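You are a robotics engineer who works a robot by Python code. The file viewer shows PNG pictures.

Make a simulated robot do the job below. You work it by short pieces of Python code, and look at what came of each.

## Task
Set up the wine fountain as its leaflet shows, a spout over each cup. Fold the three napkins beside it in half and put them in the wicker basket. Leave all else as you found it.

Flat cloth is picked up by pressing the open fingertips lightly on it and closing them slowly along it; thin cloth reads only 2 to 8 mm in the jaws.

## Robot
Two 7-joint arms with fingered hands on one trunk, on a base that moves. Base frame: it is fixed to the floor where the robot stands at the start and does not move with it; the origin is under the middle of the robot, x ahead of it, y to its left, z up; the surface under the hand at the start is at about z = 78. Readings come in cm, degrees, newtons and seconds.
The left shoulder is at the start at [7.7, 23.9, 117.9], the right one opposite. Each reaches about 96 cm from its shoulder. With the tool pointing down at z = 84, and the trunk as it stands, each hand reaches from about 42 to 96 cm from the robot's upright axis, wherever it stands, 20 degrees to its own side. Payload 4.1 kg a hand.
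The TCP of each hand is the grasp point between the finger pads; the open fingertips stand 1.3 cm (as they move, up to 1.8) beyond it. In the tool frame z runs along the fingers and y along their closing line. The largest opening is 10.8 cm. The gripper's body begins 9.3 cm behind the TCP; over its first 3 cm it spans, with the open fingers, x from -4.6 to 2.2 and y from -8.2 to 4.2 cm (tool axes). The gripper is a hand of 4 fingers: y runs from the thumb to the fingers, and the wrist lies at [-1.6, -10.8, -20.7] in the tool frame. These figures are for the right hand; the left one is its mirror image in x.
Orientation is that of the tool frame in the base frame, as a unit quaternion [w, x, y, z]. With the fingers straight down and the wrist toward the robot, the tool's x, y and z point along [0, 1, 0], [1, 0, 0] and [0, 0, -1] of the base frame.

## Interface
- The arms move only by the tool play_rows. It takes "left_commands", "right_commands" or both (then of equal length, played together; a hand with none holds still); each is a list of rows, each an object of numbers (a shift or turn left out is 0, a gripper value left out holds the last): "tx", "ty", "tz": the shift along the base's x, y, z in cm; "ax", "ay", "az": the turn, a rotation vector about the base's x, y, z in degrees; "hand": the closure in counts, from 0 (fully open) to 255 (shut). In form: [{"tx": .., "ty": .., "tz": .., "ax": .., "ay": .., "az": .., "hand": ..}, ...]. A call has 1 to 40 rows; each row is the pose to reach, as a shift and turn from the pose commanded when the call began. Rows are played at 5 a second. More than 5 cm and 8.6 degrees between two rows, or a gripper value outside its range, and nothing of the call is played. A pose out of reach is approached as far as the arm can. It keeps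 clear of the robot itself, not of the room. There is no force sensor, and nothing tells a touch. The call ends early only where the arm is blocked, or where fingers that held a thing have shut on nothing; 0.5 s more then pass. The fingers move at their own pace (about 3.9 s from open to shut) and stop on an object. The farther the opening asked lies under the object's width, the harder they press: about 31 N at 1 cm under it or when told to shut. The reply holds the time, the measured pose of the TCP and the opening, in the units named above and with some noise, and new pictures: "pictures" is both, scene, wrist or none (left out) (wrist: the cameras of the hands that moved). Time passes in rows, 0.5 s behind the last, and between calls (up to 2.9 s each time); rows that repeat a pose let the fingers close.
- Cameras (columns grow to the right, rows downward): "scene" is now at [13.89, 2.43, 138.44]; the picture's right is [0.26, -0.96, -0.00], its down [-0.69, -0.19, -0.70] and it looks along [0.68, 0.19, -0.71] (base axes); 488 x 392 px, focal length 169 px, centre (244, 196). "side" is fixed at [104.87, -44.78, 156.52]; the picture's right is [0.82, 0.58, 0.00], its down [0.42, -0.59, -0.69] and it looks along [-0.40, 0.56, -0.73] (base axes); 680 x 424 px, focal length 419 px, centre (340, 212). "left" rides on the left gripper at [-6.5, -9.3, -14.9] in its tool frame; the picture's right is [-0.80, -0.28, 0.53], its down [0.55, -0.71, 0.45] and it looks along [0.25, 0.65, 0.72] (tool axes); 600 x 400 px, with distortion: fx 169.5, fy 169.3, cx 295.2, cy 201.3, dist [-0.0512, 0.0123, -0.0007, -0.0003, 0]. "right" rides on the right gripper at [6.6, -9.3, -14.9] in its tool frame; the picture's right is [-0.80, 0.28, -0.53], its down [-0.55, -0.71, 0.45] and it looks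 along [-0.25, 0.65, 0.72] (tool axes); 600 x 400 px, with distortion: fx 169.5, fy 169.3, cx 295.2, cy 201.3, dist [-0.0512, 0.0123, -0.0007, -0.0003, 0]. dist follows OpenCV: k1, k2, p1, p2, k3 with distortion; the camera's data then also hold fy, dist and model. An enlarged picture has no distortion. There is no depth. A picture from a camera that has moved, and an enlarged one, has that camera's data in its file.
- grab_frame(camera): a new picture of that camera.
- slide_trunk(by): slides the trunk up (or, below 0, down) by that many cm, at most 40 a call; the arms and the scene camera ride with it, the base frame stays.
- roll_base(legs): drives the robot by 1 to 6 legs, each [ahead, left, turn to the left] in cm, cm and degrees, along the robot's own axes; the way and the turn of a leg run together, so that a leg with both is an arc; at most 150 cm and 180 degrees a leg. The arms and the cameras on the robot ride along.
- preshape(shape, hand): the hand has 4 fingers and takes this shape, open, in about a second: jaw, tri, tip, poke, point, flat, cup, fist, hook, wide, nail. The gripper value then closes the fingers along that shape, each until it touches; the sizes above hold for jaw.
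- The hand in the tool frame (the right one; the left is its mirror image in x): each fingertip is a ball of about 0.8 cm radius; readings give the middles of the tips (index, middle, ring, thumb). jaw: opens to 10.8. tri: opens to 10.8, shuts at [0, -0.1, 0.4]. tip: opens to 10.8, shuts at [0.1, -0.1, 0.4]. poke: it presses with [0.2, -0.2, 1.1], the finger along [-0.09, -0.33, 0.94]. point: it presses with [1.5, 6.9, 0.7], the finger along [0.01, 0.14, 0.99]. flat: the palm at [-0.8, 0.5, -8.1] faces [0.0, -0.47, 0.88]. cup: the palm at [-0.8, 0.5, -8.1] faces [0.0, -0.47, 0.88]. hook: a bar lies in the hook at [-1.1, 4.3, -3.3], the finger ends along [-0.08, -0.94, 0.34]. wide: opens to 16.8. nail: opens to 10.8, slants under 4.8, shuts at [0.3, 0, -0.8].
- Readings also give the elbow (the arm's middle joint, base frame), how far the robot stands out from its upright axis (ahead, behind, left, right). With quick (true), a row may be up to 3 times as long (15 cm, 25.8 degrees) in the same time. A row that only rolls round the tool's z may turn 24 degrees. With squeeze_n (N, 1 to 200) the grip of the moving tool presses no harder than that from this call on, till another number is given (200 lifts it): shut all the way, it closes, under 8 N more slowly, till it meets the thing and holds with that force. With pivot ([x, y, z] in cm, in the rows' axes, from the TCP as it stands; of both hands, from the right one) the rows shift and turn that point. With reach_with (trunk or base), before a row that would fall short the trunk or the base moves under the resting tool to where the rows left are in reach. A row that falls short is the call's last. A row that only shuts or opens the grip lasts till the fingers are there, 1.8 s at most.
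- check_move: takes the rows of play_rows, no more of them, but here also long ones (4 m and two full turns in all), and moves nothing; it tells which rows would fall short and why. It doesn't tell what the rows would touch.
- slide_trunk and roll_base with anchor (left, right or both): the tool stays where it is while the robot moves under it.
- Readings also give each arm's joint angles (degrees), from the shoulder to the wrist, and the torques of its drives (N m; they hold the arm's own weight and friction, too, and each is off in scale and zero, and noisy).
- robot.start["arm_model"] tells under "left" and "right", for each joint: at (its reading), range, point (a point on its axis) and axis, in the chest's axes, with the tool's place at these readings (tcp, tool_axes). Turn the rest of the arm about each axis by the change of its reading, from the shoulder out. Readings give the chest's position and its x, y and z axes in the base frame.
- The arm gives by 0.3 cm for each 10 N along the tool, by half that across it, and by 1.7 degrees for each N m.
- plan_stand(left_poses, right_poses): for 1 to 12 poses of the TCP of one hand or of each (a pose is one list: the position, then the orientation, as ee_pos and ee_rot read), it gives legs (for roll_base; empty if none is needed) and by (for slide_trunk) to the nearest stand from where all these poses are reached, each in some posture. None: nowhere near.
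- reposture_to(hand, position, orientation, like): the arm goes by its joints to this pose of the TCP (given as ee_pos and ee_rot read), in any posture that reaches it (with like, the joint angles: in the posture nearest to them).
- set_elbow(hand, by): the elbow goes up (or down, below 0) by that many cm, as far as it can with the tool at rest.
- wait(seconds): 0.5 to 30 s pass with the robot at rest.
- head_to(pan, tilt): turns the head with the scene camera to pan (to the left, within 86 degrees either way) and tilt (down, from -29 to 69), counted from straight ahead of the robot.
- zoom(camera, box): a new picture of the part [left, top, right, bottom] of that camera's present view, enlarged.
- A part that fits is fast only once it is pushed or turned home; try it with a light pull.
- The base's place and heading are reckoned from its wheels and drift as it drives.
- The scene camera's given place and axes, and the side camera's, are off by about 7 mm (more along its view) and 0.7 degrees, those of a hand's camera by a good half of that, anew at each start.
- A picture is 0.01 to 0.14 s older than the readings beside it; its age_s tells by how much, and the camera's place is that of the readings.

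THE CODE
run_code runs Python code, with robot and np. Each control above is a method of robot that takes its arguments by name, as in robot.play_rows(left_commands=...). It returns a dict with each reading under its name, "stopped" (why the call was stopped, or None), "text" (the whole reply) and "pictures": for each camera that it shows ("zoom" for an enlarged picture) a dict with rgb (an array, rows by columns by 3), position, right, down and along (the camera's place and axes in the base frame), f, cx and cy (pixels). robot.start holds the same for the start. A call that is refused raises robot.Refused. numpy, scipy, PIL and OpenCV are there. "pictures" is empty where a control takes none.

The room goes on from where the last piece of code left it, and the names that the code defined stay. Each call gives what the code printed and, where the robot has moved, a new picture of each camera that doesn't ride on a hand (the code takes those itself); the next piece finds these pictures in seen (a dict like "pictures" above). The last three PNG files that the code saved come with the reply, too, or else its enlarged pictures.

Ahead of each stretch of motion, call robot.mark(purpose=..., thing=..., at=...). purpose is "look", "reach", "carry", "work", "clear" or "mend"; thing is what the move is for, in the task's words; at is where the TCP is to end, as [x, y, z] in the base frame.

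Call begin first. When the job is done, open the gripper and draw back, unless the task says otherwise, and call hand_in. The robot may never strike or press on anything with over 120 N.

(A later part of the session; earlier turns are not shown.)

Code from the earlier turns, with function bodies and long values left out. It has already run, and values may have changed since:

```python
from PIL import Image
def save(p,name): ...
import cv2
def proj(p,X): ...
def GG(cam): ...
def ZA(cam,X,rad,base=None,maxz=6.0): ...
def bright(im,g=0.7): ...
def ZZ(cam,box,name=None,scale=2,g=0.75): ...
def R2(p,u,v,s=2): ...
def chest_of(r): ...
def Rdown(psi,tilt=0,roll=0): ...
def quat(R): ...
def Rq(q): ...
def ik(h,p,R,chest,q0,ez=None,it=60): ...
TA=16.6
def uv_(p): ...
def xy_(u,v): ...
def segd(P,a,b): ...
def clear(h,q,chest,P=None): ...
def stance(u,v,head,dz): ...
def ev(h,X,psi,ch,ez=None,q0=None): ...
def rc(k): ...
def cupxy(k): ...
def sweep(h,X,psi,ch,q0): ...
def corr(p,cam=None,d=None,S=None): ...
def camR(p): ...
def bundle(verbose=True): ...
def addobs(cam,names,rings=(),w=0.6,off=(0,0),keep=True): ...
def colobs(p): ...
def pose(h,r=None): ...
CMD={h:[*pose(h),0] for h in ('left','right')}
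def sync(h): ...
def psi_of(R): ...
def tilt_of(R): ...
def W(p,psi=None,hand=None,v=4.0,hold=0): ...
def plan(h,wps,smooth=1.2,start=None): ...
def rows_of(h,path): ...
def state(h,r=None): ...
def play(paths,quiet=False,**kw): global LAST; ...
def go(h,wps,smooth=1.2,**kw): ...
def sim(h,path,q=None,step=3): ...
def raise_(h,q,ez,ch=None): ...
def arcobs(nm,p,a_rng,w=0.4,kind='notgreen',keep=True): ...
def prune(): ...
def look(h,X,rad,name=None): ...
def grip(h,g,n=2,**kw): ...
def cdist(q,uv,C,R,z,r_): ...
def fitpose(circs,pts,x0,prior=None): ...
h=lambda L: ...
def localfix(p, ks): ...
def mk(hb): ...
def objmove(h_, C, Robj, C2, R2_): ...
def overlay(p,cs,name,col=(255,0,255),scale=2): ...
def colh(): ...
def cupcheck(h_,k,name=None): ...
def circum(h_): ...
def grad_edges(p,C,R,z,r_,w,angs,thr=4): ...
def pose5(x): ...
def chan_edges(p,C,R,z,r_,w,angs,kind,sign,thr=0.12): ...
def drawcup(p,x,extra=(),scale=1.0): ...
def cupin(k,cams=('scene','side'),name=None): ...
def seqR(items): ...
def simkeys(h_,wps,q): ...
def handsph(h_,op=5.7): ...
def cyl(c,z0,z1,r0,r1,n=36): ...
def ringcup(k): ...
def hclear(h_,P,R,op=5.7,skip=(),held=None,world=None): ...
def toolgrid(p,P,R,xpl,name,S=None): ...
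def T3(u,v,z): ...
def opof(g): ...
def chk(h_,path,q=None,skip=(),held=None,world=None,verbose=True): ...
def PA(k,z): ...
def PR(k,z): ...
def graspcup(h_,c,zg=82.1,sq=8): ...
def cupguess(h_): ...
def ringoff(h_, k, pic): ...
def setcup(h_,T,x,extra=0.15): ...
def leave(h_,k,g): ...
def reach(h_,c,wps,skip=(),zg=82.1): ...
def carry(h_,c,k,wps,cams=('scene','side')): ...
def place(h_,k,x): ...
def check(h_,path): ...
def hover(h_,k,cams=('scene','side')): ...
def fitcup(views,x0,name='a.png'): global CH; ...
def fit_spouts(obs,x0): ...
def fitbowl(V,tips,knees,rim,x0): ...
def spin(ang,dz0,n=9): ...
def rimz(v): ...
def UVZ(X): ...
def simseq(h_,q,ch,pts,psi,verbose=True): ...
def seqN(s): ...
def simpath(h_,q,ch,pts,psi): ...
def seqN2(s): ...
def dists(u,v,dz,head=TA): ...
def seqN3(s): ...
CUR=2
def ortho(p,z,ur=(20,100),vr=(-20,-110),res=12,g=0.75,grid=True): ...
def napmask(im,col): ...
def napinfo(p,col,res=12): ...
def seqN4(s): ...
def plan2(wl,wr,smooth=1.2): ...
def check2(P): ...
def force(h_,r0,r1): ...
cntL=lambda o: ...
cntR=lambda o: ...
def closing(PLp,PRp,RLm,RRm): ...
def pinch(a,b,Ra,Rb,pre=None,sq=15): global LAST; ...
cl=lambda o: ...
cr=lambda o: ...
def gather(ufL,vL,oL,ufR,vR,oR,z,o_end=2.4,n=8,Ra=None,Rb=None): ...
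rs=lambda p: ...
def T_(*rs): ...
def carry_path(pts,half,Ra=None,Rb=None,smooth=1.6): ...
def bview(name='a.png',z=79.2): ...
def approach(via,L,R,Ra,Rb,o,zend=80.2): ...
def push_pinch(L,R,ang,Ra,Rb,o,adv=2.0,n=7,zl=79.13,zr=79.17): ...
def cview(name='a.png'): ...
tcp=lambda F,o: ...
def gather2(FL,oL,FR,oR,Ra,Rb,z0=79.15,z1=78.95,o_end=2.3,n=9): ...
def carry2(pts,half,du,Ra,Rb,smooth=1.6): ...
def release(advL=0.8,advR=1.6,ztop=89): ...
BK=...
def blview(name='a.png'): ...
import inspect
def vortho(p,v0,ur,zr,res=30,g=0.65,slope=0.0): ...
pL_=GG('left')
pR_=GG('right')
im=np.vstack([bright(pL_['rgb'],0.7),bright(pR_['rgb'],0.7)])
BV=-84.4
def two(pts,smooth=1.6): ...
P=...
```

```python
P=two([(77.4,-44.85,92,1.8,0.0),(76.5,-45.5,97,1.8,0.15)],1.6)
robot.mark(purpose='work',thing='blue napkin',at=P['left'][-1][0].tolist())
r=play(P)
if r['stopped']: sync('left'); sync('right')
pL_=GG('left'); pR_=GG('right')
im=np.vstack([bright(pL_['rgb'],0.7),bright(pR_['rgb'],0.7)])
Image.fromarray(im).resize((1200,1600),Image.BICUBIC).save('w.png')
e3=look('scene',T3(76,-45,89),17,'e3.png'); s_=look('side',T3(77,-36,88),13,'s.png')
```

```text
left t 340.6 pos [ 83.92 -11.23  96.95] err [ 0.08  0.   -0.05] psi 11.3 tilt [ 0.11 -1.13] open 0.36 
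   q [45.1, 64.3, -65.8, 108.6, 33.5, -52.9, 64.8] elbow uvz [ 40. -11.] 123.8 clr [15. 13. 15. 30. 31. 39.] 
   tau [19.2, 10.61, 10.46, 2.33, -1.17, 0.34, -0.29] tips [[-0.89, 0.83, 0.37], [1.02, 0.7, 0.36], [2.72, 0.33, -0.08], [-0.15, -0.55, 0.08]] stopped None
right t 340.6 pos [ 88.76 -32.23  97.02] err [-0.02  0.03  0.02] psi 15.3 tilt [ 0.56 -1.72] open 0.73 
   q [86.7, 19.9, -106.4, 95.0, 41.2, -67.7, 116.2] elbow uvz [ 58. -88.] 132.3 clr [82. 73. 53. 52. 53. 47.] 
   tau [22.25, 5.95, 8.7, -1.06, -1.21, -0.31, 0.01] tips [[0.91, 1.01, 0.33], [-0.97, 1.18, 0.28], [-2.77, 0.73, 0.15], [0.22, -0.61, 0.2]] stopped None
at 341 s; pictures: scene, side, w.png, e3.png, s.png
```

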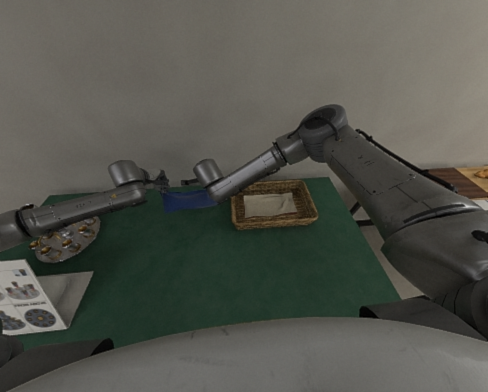

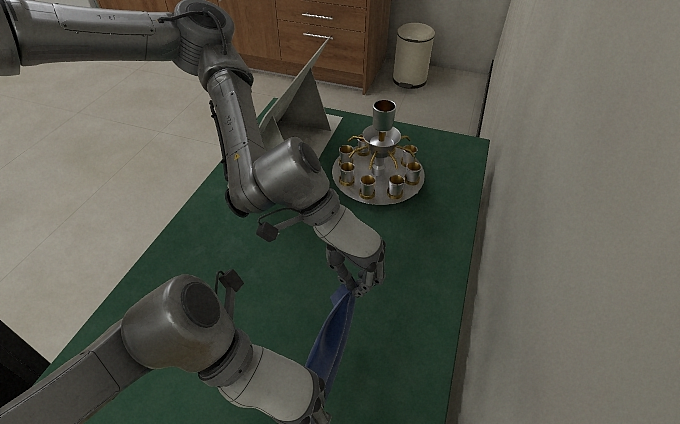

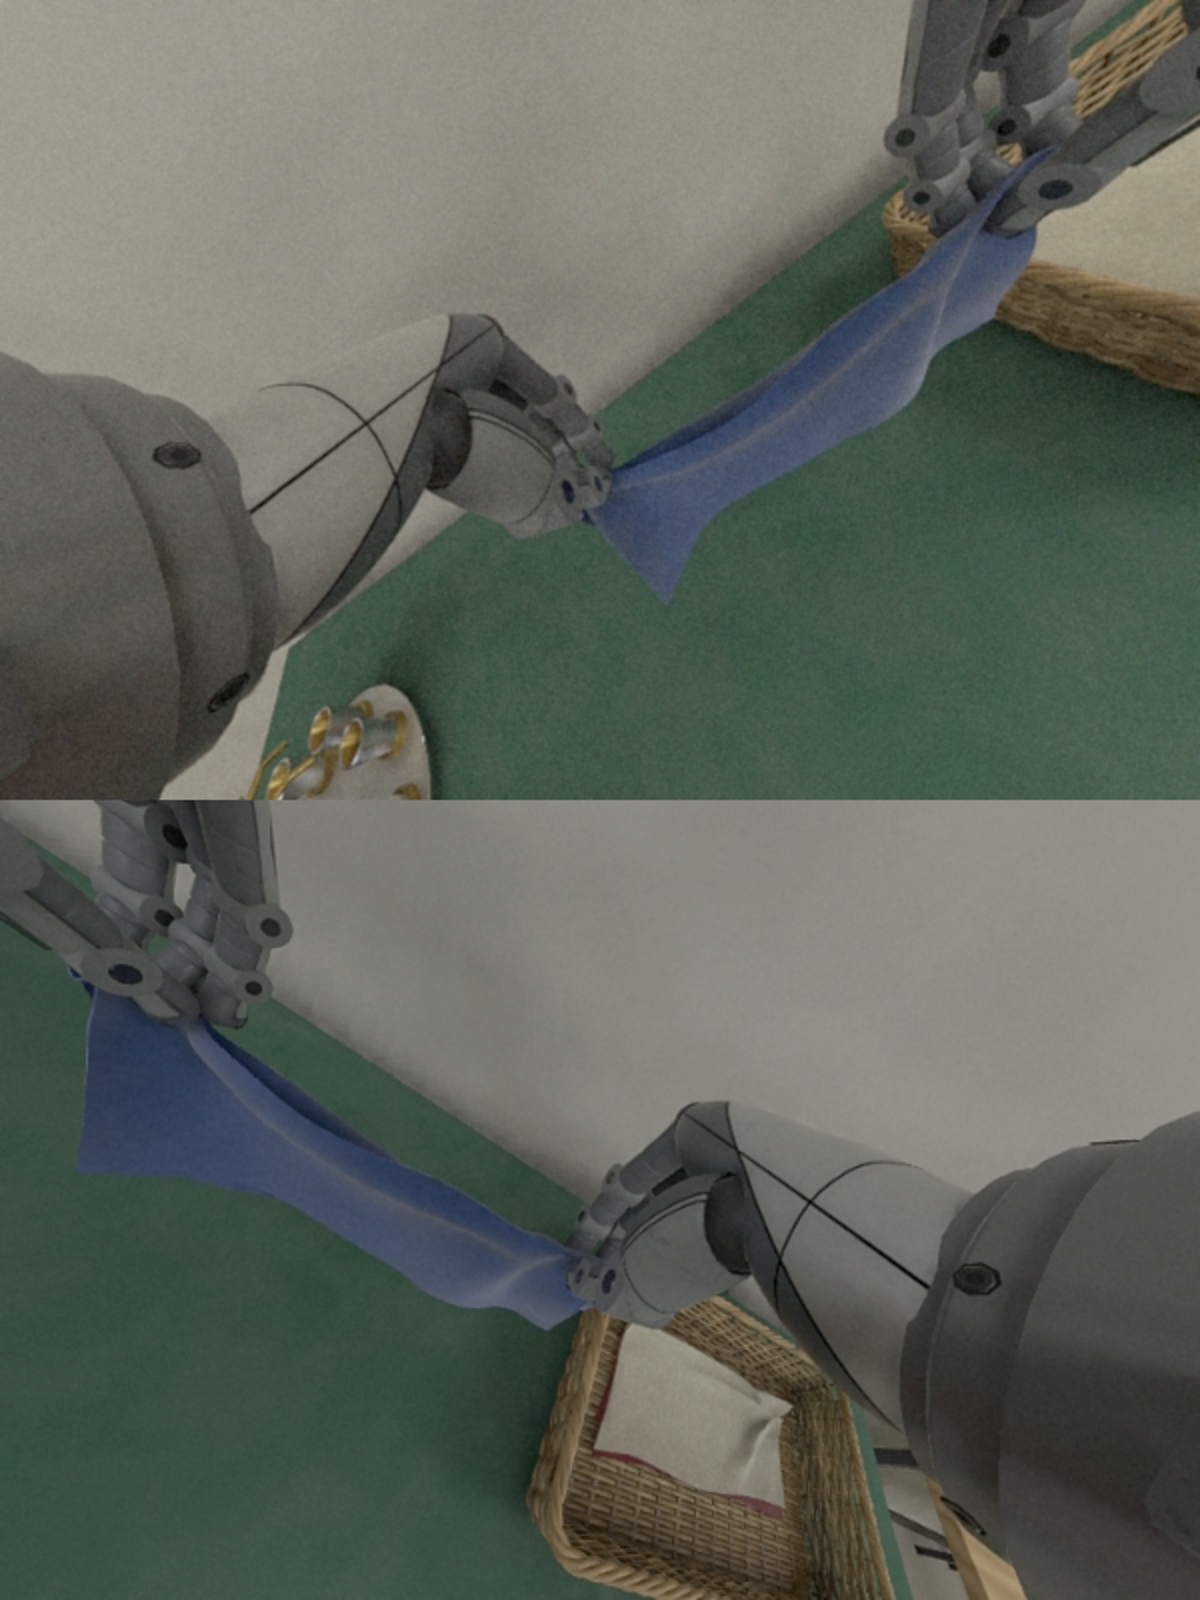

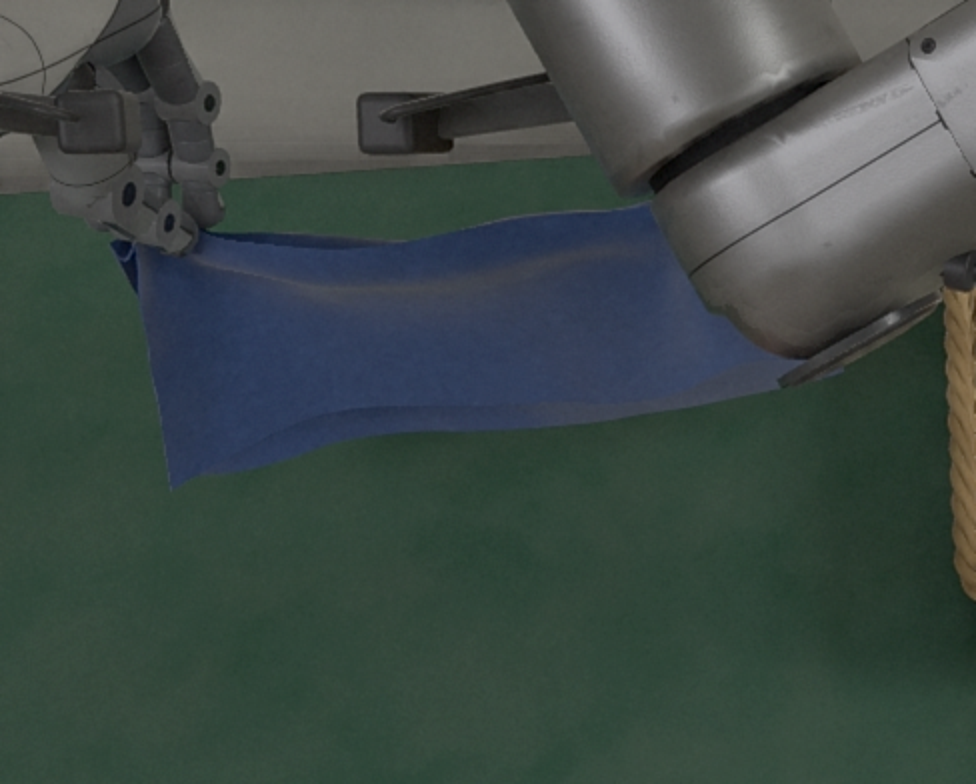

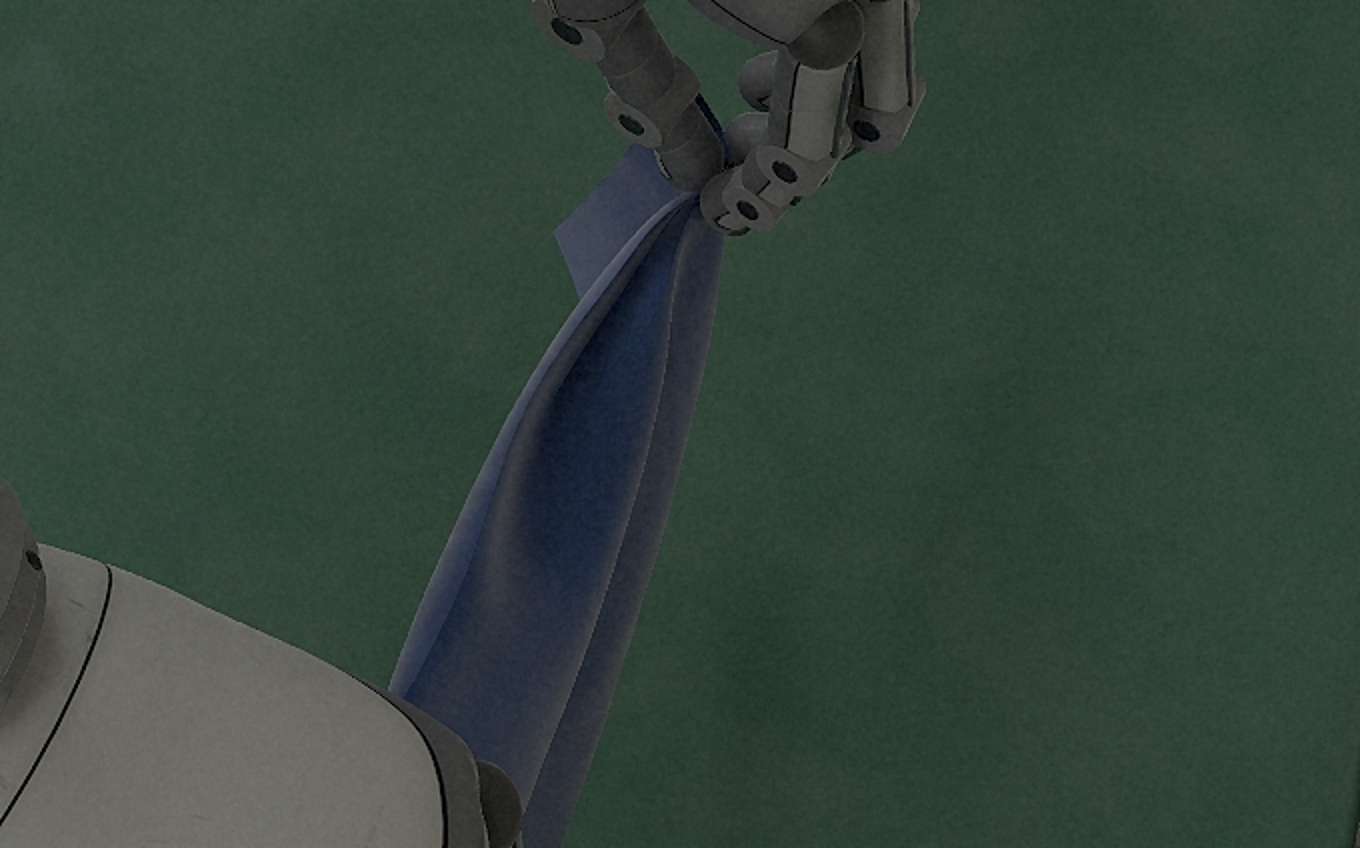

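```python
pL_['st']=CUR; pR_['st']=CUR
print('near-left',T_(R2(pL_,668,604),R2(pR_,79,370),R2(e3,171,490),R2(s_,553,234)))
print('near-right',T_(R2(pL_,993,319),R2(pR_,548,530)))
print('tcp',UVZ(CMD['left'][0]),UVZ(CMD['right'][0]))
z1=ZZ('scene',[158,186,218,220]); im=bright(z1['rgb'],0.6); 
g=im.astype(float); g=np.clip((g-np.array([40,50,70]))*2.6,0,255).astype(np.uint8)
Image.fromarray(g).resize((g.shape[1]*3,g.shape[0]*3),Image.BICUBIC).save('e.png'); print(g.shape)
z2=ZZ('side',[290,275,400,424],'s.png',2,0.55)
```

```text
near-left (array([ 71.8, -32.2,  86.9]), array([0.09, 0.02, 0.11, 0.14]))
near-right (array([ 75.5, -59. ,  87.1]), array([0.04, 0.04]))
tcp [ 77.1 -34.7  97. ] [ 75.9 -56.3  97. ]
(392, 488, 3)
at 341 s; pictures: e.png, s.png
```

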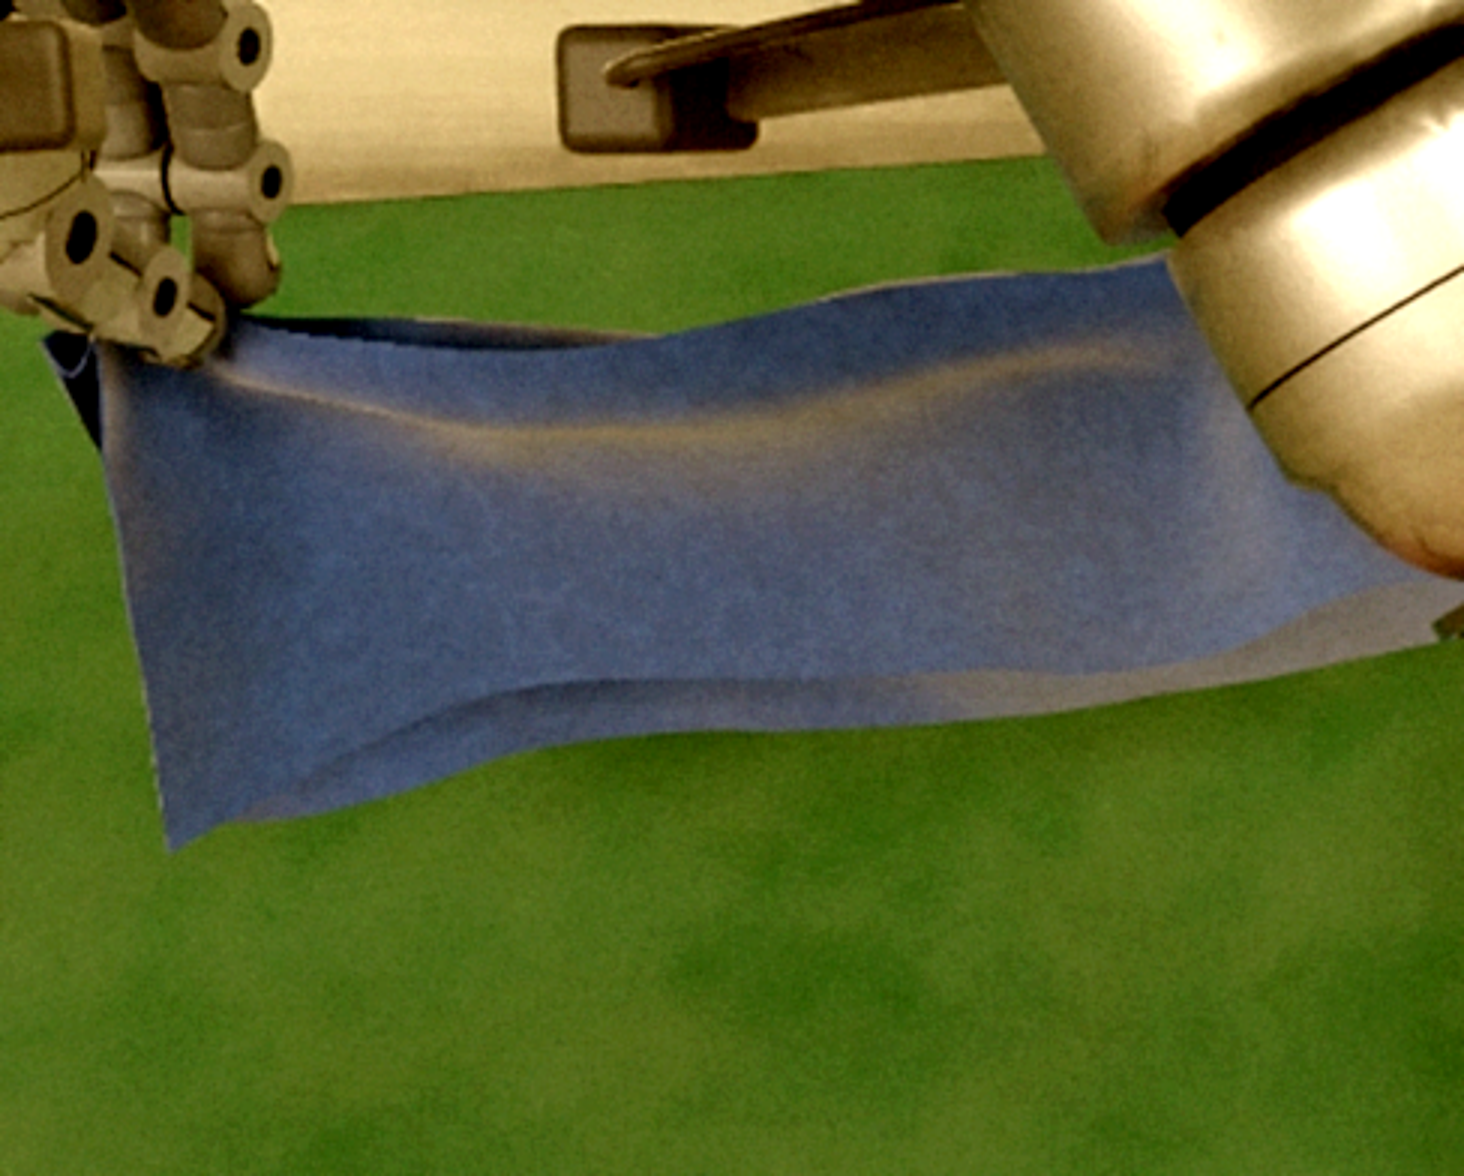

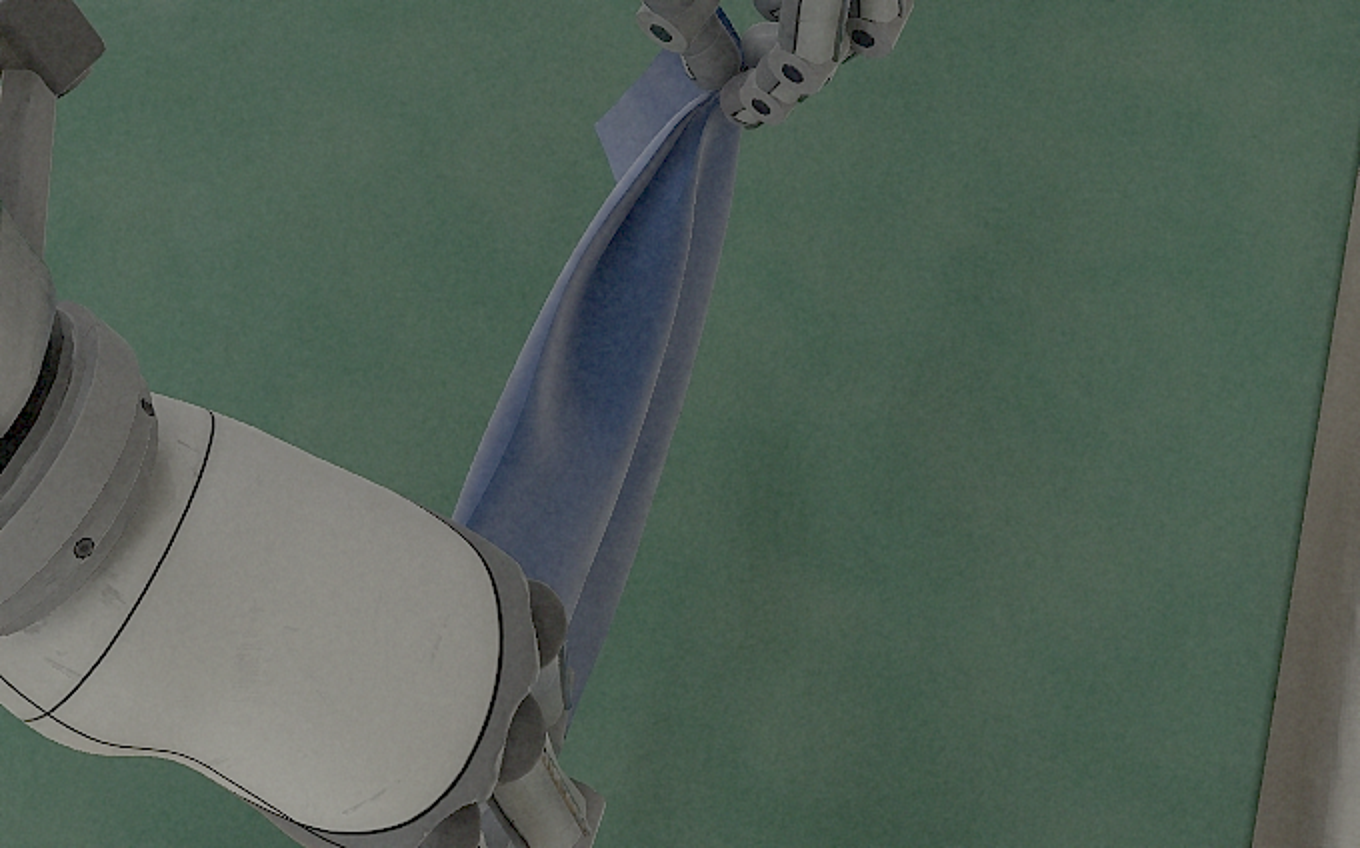

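```python
def onu(r,u0):
    o,d=r; e=np.array([np.cos(np.radians(TA)),np.sin(np.radians(TA)),0]); t=(u0-o@e)/(d@e); return UVZ(o+t*d)
z1['st']=CUR
for nm,(x,y) in {'far L':(260,822),'far mid1':(650,732),'far mid2':(1000,716),'far R':(1430,645),'near mid1':(650,678),'near mid2':(1000,671),'near R':(1400,583)}.items():
    print(nm,[onu(R2(z1,x,y,3),u0) for u0 in (74,75.5,77)])
print('far right corner',[onu(R2(e3,843,372),u0) for u0 in (74,75.5,77)])
bview('b.png',80.0)
```

```text
far L [array([ 74. , -32.7,  84.6]), array([ 75.5, -31.7,  82.6]), array([ 77. , -30.7,  80.5])]
far mid1 [array([ 74. , -40.9,  86.6]), array([ 75.5, -40.2,  84.6]), array([ 77. , -39.5,  82.6])]
far mid2 [array([ 74. , -47.8,  86.2]), array([ 75.5, -47.3,  84.2]), array([ 77. , -46.7,  82.2])]
far R [array([ 74. , -56.6,  87.4]), array([ 75.5, -56.3,  85.4]), array([ 77. , -56. ,  83.5])]
near mid1 [array([ 74. , -41.4,  88.4]), array([ 75.5, -40.7,  86.4]), array([ 77. , -40. ,  84.5])]
near mid2 [array([ 74. , -48.1,  87.7]), array([ 75.5, -47.6,  85.7]), array([ 77. , -47.1,  83.7])]
near R [array([ 74. , -56.2,  89.5]), array([ 75.5, -56. ,  87.6]), array([ 77. , -55.7,  85.7])]
far right corner [array([ 74. , -59.4,  88.3]), array([ 75.5, -59.3,  86.3]), array([ 77. , -59.1,  84.4])]
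at 341 s; pictures: b.png
```

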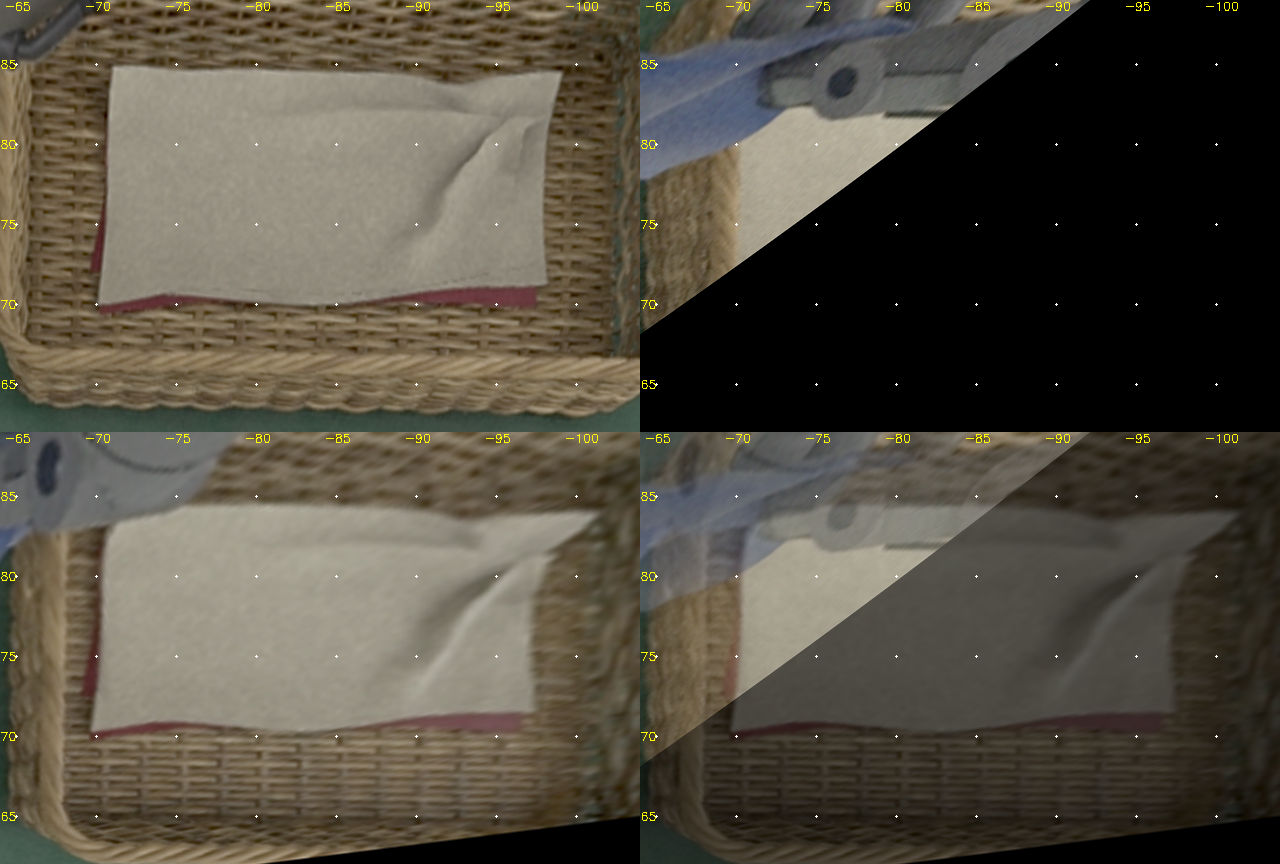

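```python
def two(pts,smooth=1.6):
    wl=[];wr=[]
    for u,v,z,s,f,dz in pts:
        an=np.radians(-4.0*(1-f)); h=10.8
        wl.append(W(T3(u-h*np.sin(an),v+h*np.cos(an),z+dz),Rdown(TA-2-3.8*(1-f),-1.3),v=s))
        wr.append(W(T3(u+h*np.sin(an),v-h*np.cos(an),z-dz),Rdown(TA+2-3.8*(1-f),-1.8),v=s))
    return plan2(wl,wr,smooth)
BV=-84.2
P1=two([(75.3,-49,100.6,2.0,0.3,0.1),(72.5,-60,101.5,3.0,0.6,0.3),(70.2,-76,101.2,3.2,0.95,0.4),(69.8,-82.5,99.8,2.0,1,0.5),(69.9,BV,97,1.3,1,0.5),(70.2,BV,94.8,1.0,1,0.5),(71.2,BV,93.2,0.9,1,0.5),(74.8,BV,91.4,0.9,1,0.5),(71.5,BV,91.1,0.8,1,0.5)],1.6)
print(len(P1['left'])); t=check2(P1)
if 'every row is in reach' in t:
    robot.mark(purpose='carry',thing='blue napkin',at=P1['left'][-1][0].tolist())
    r=play(P1)
    if r['stopped']: sync('left'); sync('right')
    pL_=GG('left'); pR_=GG('right')
    im=np.vstack([bright(pL_['rgb'],0.7),bright(pR_['rgb'],0.7)])
    Image.fromarray(im).resize((1200,1600),Image.BICUBIC).save('w.png')
    e3=look('scene',T3(72,BV,83),18,'e3.png'); bview('b.png',79.8)
```

```text
32
every row is in reach
left fingertips at the last pose, as now bent (base frame): [[90.6, -50.6, 91.2], [90.0, -48.7, 91.3], [89.3, -47.2, 91.5], [89.1, -50.2, 91.4]]
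right fingertips at the last pose, as now bent (base frame): [[96.3, -69.4, 90.2], [97.1, -71.2, 90.3], [97.2, -73.0, 90.5], [95.0, -
left t 349.0 pos [ 89.52 -49.93  91.54] err [ 0.03 -0.02 -0.06] psi 14.5 tilt [ 0.25 -1.36] open 0.36 
   q [56.0, 17.0, -80.6, 94.5, 17.6, -82.4, 91.5] elbow uvz [ 51. -38.] 113.7 clr [29. 29. 41. 63. 64. 74.] 
   tau [21.55, 0.66, 9.27, 4.15, -1.4, 0.0, -0.29] tips [[-0.89, 0.83, 0.37], [1.02, 0.7, 0.36], [2.72, 0.33, -0.08], [-0.15, -0.55, 0.08]] stopped None
right t 349.0 pos [ 95.71 -70.57  90.61] err [0.05 0.04 0.01] psi 18.5 tilt [ 0.66 -2.03] open 0.73 
   q [67.5, 67.1, -113.2, 110.0, 6.5, -41.9, 111.2] elbow uvz [  44. -118.] 132.3 clr [ 87. 105.  89.  88.  89.  83.] 
   tau [17.06, 9.68, 7.8, 0.37, -0.92, -0.26, 0.05] tips [[0.91, 1.01, 0.33], [-0.97, 1.18, 0.28], [-2.86, 0.64, 0.15], [0.22, -0.61, 0.2]] stopped None
at 349 s; pictures: scene, side, w.png, e3.png, b.png
```

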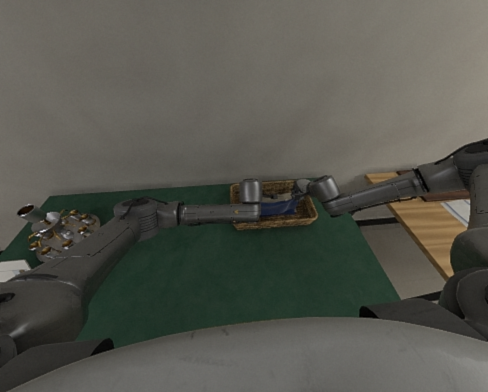

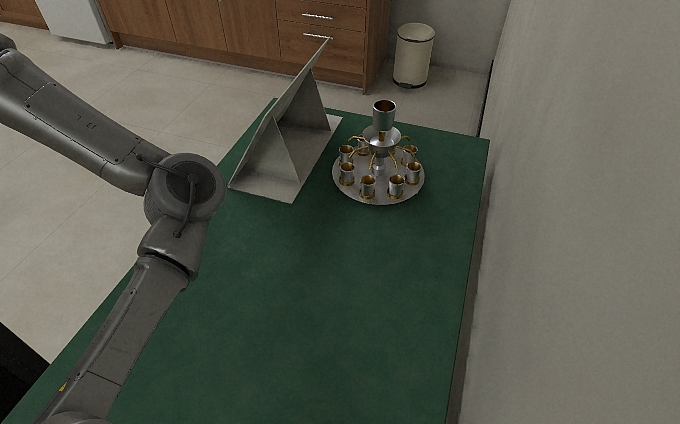

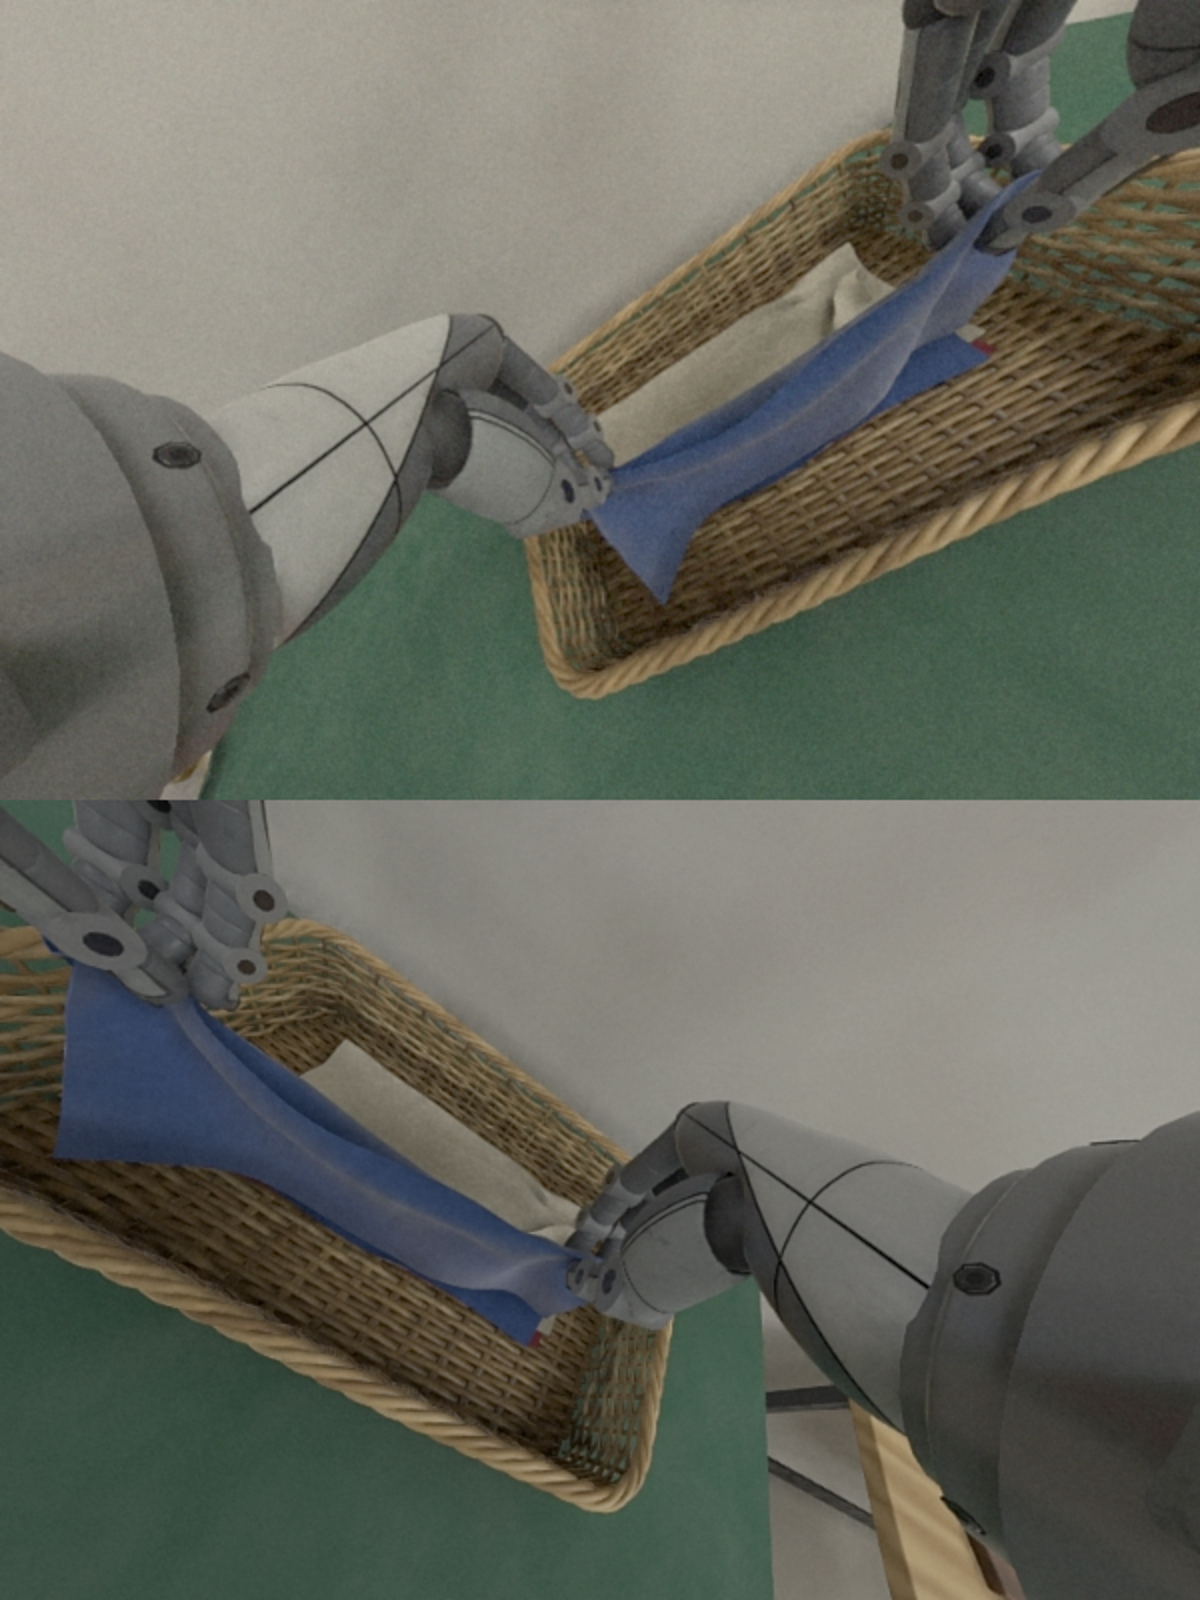

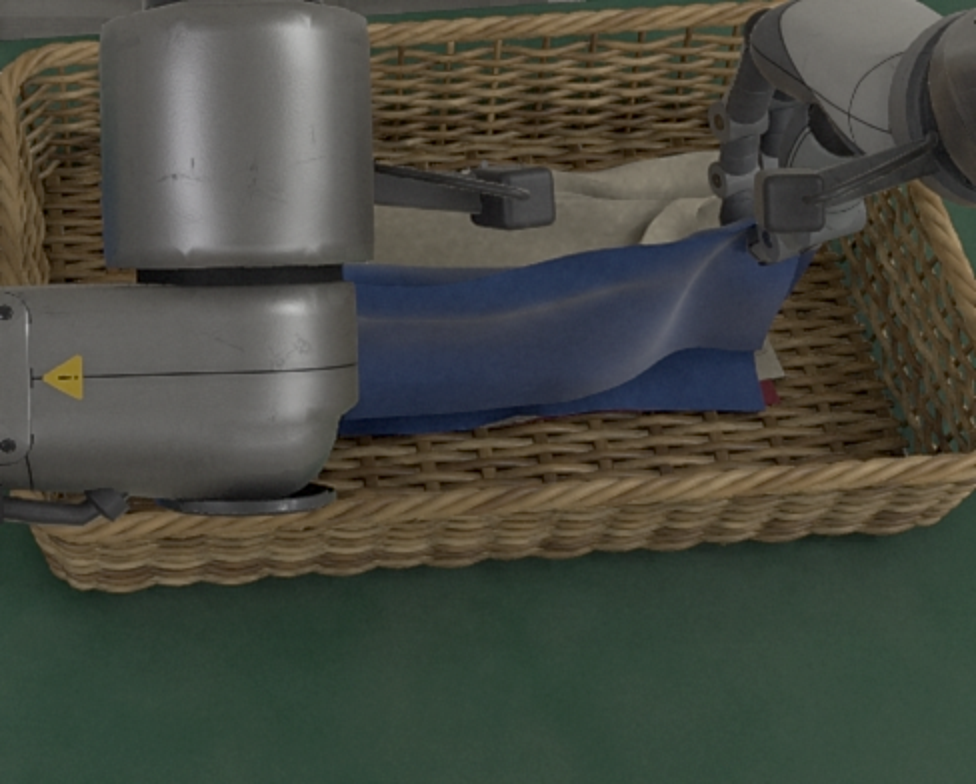

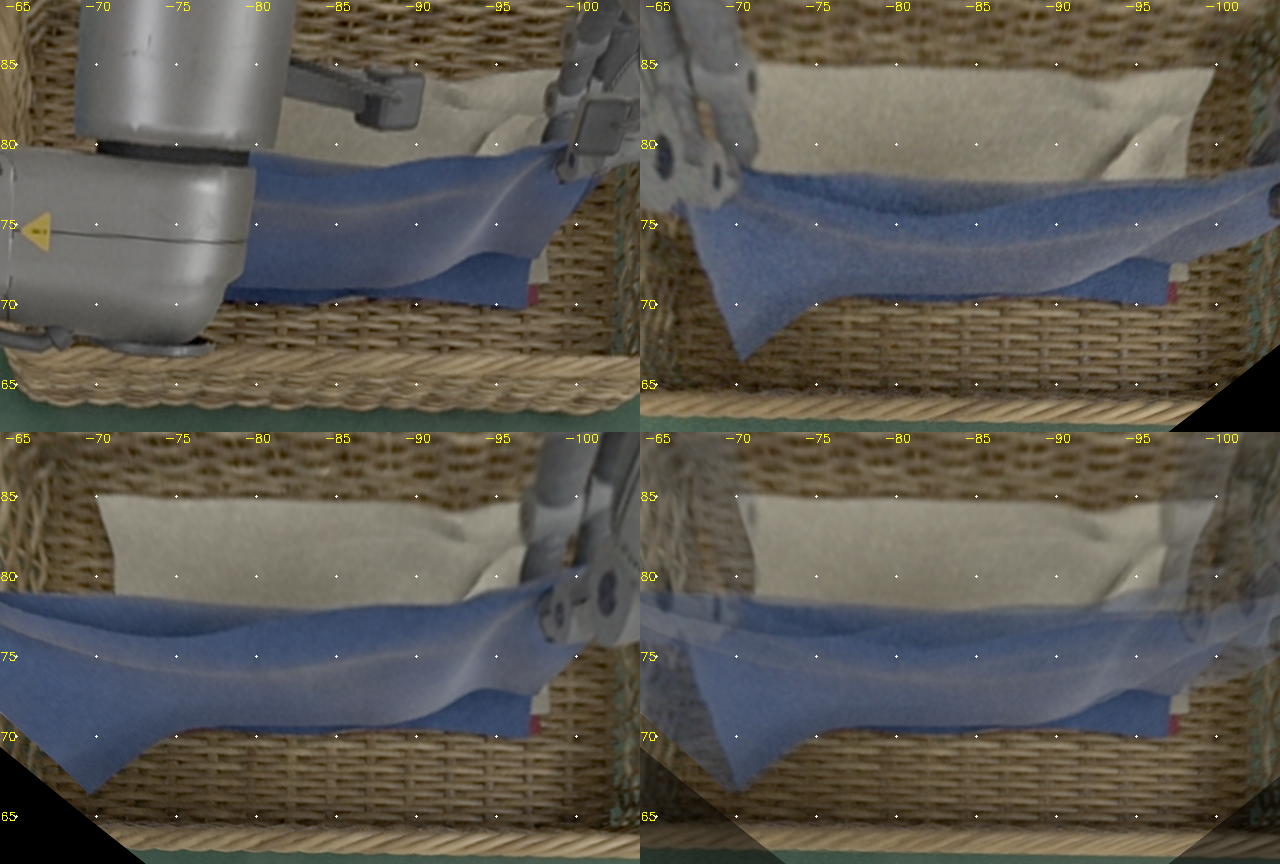

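```python
RaF=Rdown(TA-2,-1.3); RbF=Rdown(TA+2,-1.8)
Lp=[(71.5,91.3,0.6),(72.6,90.0,0.9),(75,87.7,1.2),(77.6,85.2,1.2),(79.5,83.4,1.0),(80.7,82.7,0.7)]
Rp=[(70.6,90.4,0.6),(71.5,89.3,0.9),(73.8,87.2,1.2),(76.5,84.9,1.2),(78.3,83.3,1.0),(79.6,82.7,0.7)]
P2=plan2([W(T3(u,BV+10.8,z),RaF,v=s) for u,z,s in Lp],[W(T3(u,BV-10.8,z),RbF,v=s) for u,z,s in Rp],1.4)
print(len(P2['left'])); t=check2(P2)
print([min(hclear(h,p,R,1.0,world={'bk':BK})[0] for p,R,g in P2[h]) for h in P2])
if 'every row is in reach' in t:
    robot.mark(purpose='carry',thing='blue napkin',at=P2['left'][-1][0].tolist())
    r=play(P2)
    if r['stopped']: sync('left'); sync('right')
    pL_=GG('left'); pR_=GG('right')
    im=np.vstack([bright(pL_['rgb'],0.7),bright(pR_['rgb'],0.7)])
    Image.fromarray(im).resize((1200,1600),Image.BICUBIC).save('w.png')
    e3=look('scene',T3(76,BV,81),18,'e3.png'); bview('b.png',80.2)
```

```text
16
every row is in reach
left fingertips at the last pose, as now bent (base frame): [[99.4, -47.9, 82.3], [98.8, -46.1, 82.4], [98.1, -44.6, 82.6], [97.9, -47.6, 82.5]]
right fingertips at the last pose, as now bent (base frame): [[104.1, -67.1, 82.3], [104.9, -68.9, 82.4], [104.9, -70.8, 82.6], [102.
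[2.7, 3.8]
left t 352.9 pos [ 98.37 -47.3   82.64] err [ 0.06 -0.01 -0.06] psi 14.5 tilt [ 0.25 -1.36] open 0.36 
   q [57.0, 8.2, -83.9, 62.1, 19.7, -58.9, 87.0] elbow uvz [ 51. -44.] 113.0 clr [34. 35. 44. 65. 66. 76.] 
   tau [22.6, 0.61, 7.33, 3.24, -1.33, -0.1, -0.21] tips [[-0.89, 0.83, 0.37], [1.02, 0.7, 0.36], [2.72, 0.33, -0.08], [-0.15, -0.55, 0.08]] stopped None
right t 352.9 pos [103.39 -68.26  82.61] err [-0.03  0.04 -0.09] psi 18.5 tilt [ 0.79 -1.84] open 0.73 
   q [62.6, 53.5, -111.4, 84.3, 7.9, -29.9, 111.6] elbow uvz [  48. -113.] 125.7 clr [ 87. 101.  90.  89.  90.  84.] 
   tau [19.33, 10.97, 7.21, -0.55, -0.72, -0.36, 0.13] tips [[0.91, 1.01, 0.33], [-0.97, 1.18, 0.28], [-2.86, 0.64, 0.15], [0.22, -0.61, 0.2]] stopped None
at 353 s; pictures: scene, side, w.png, e3.png, b.png
```

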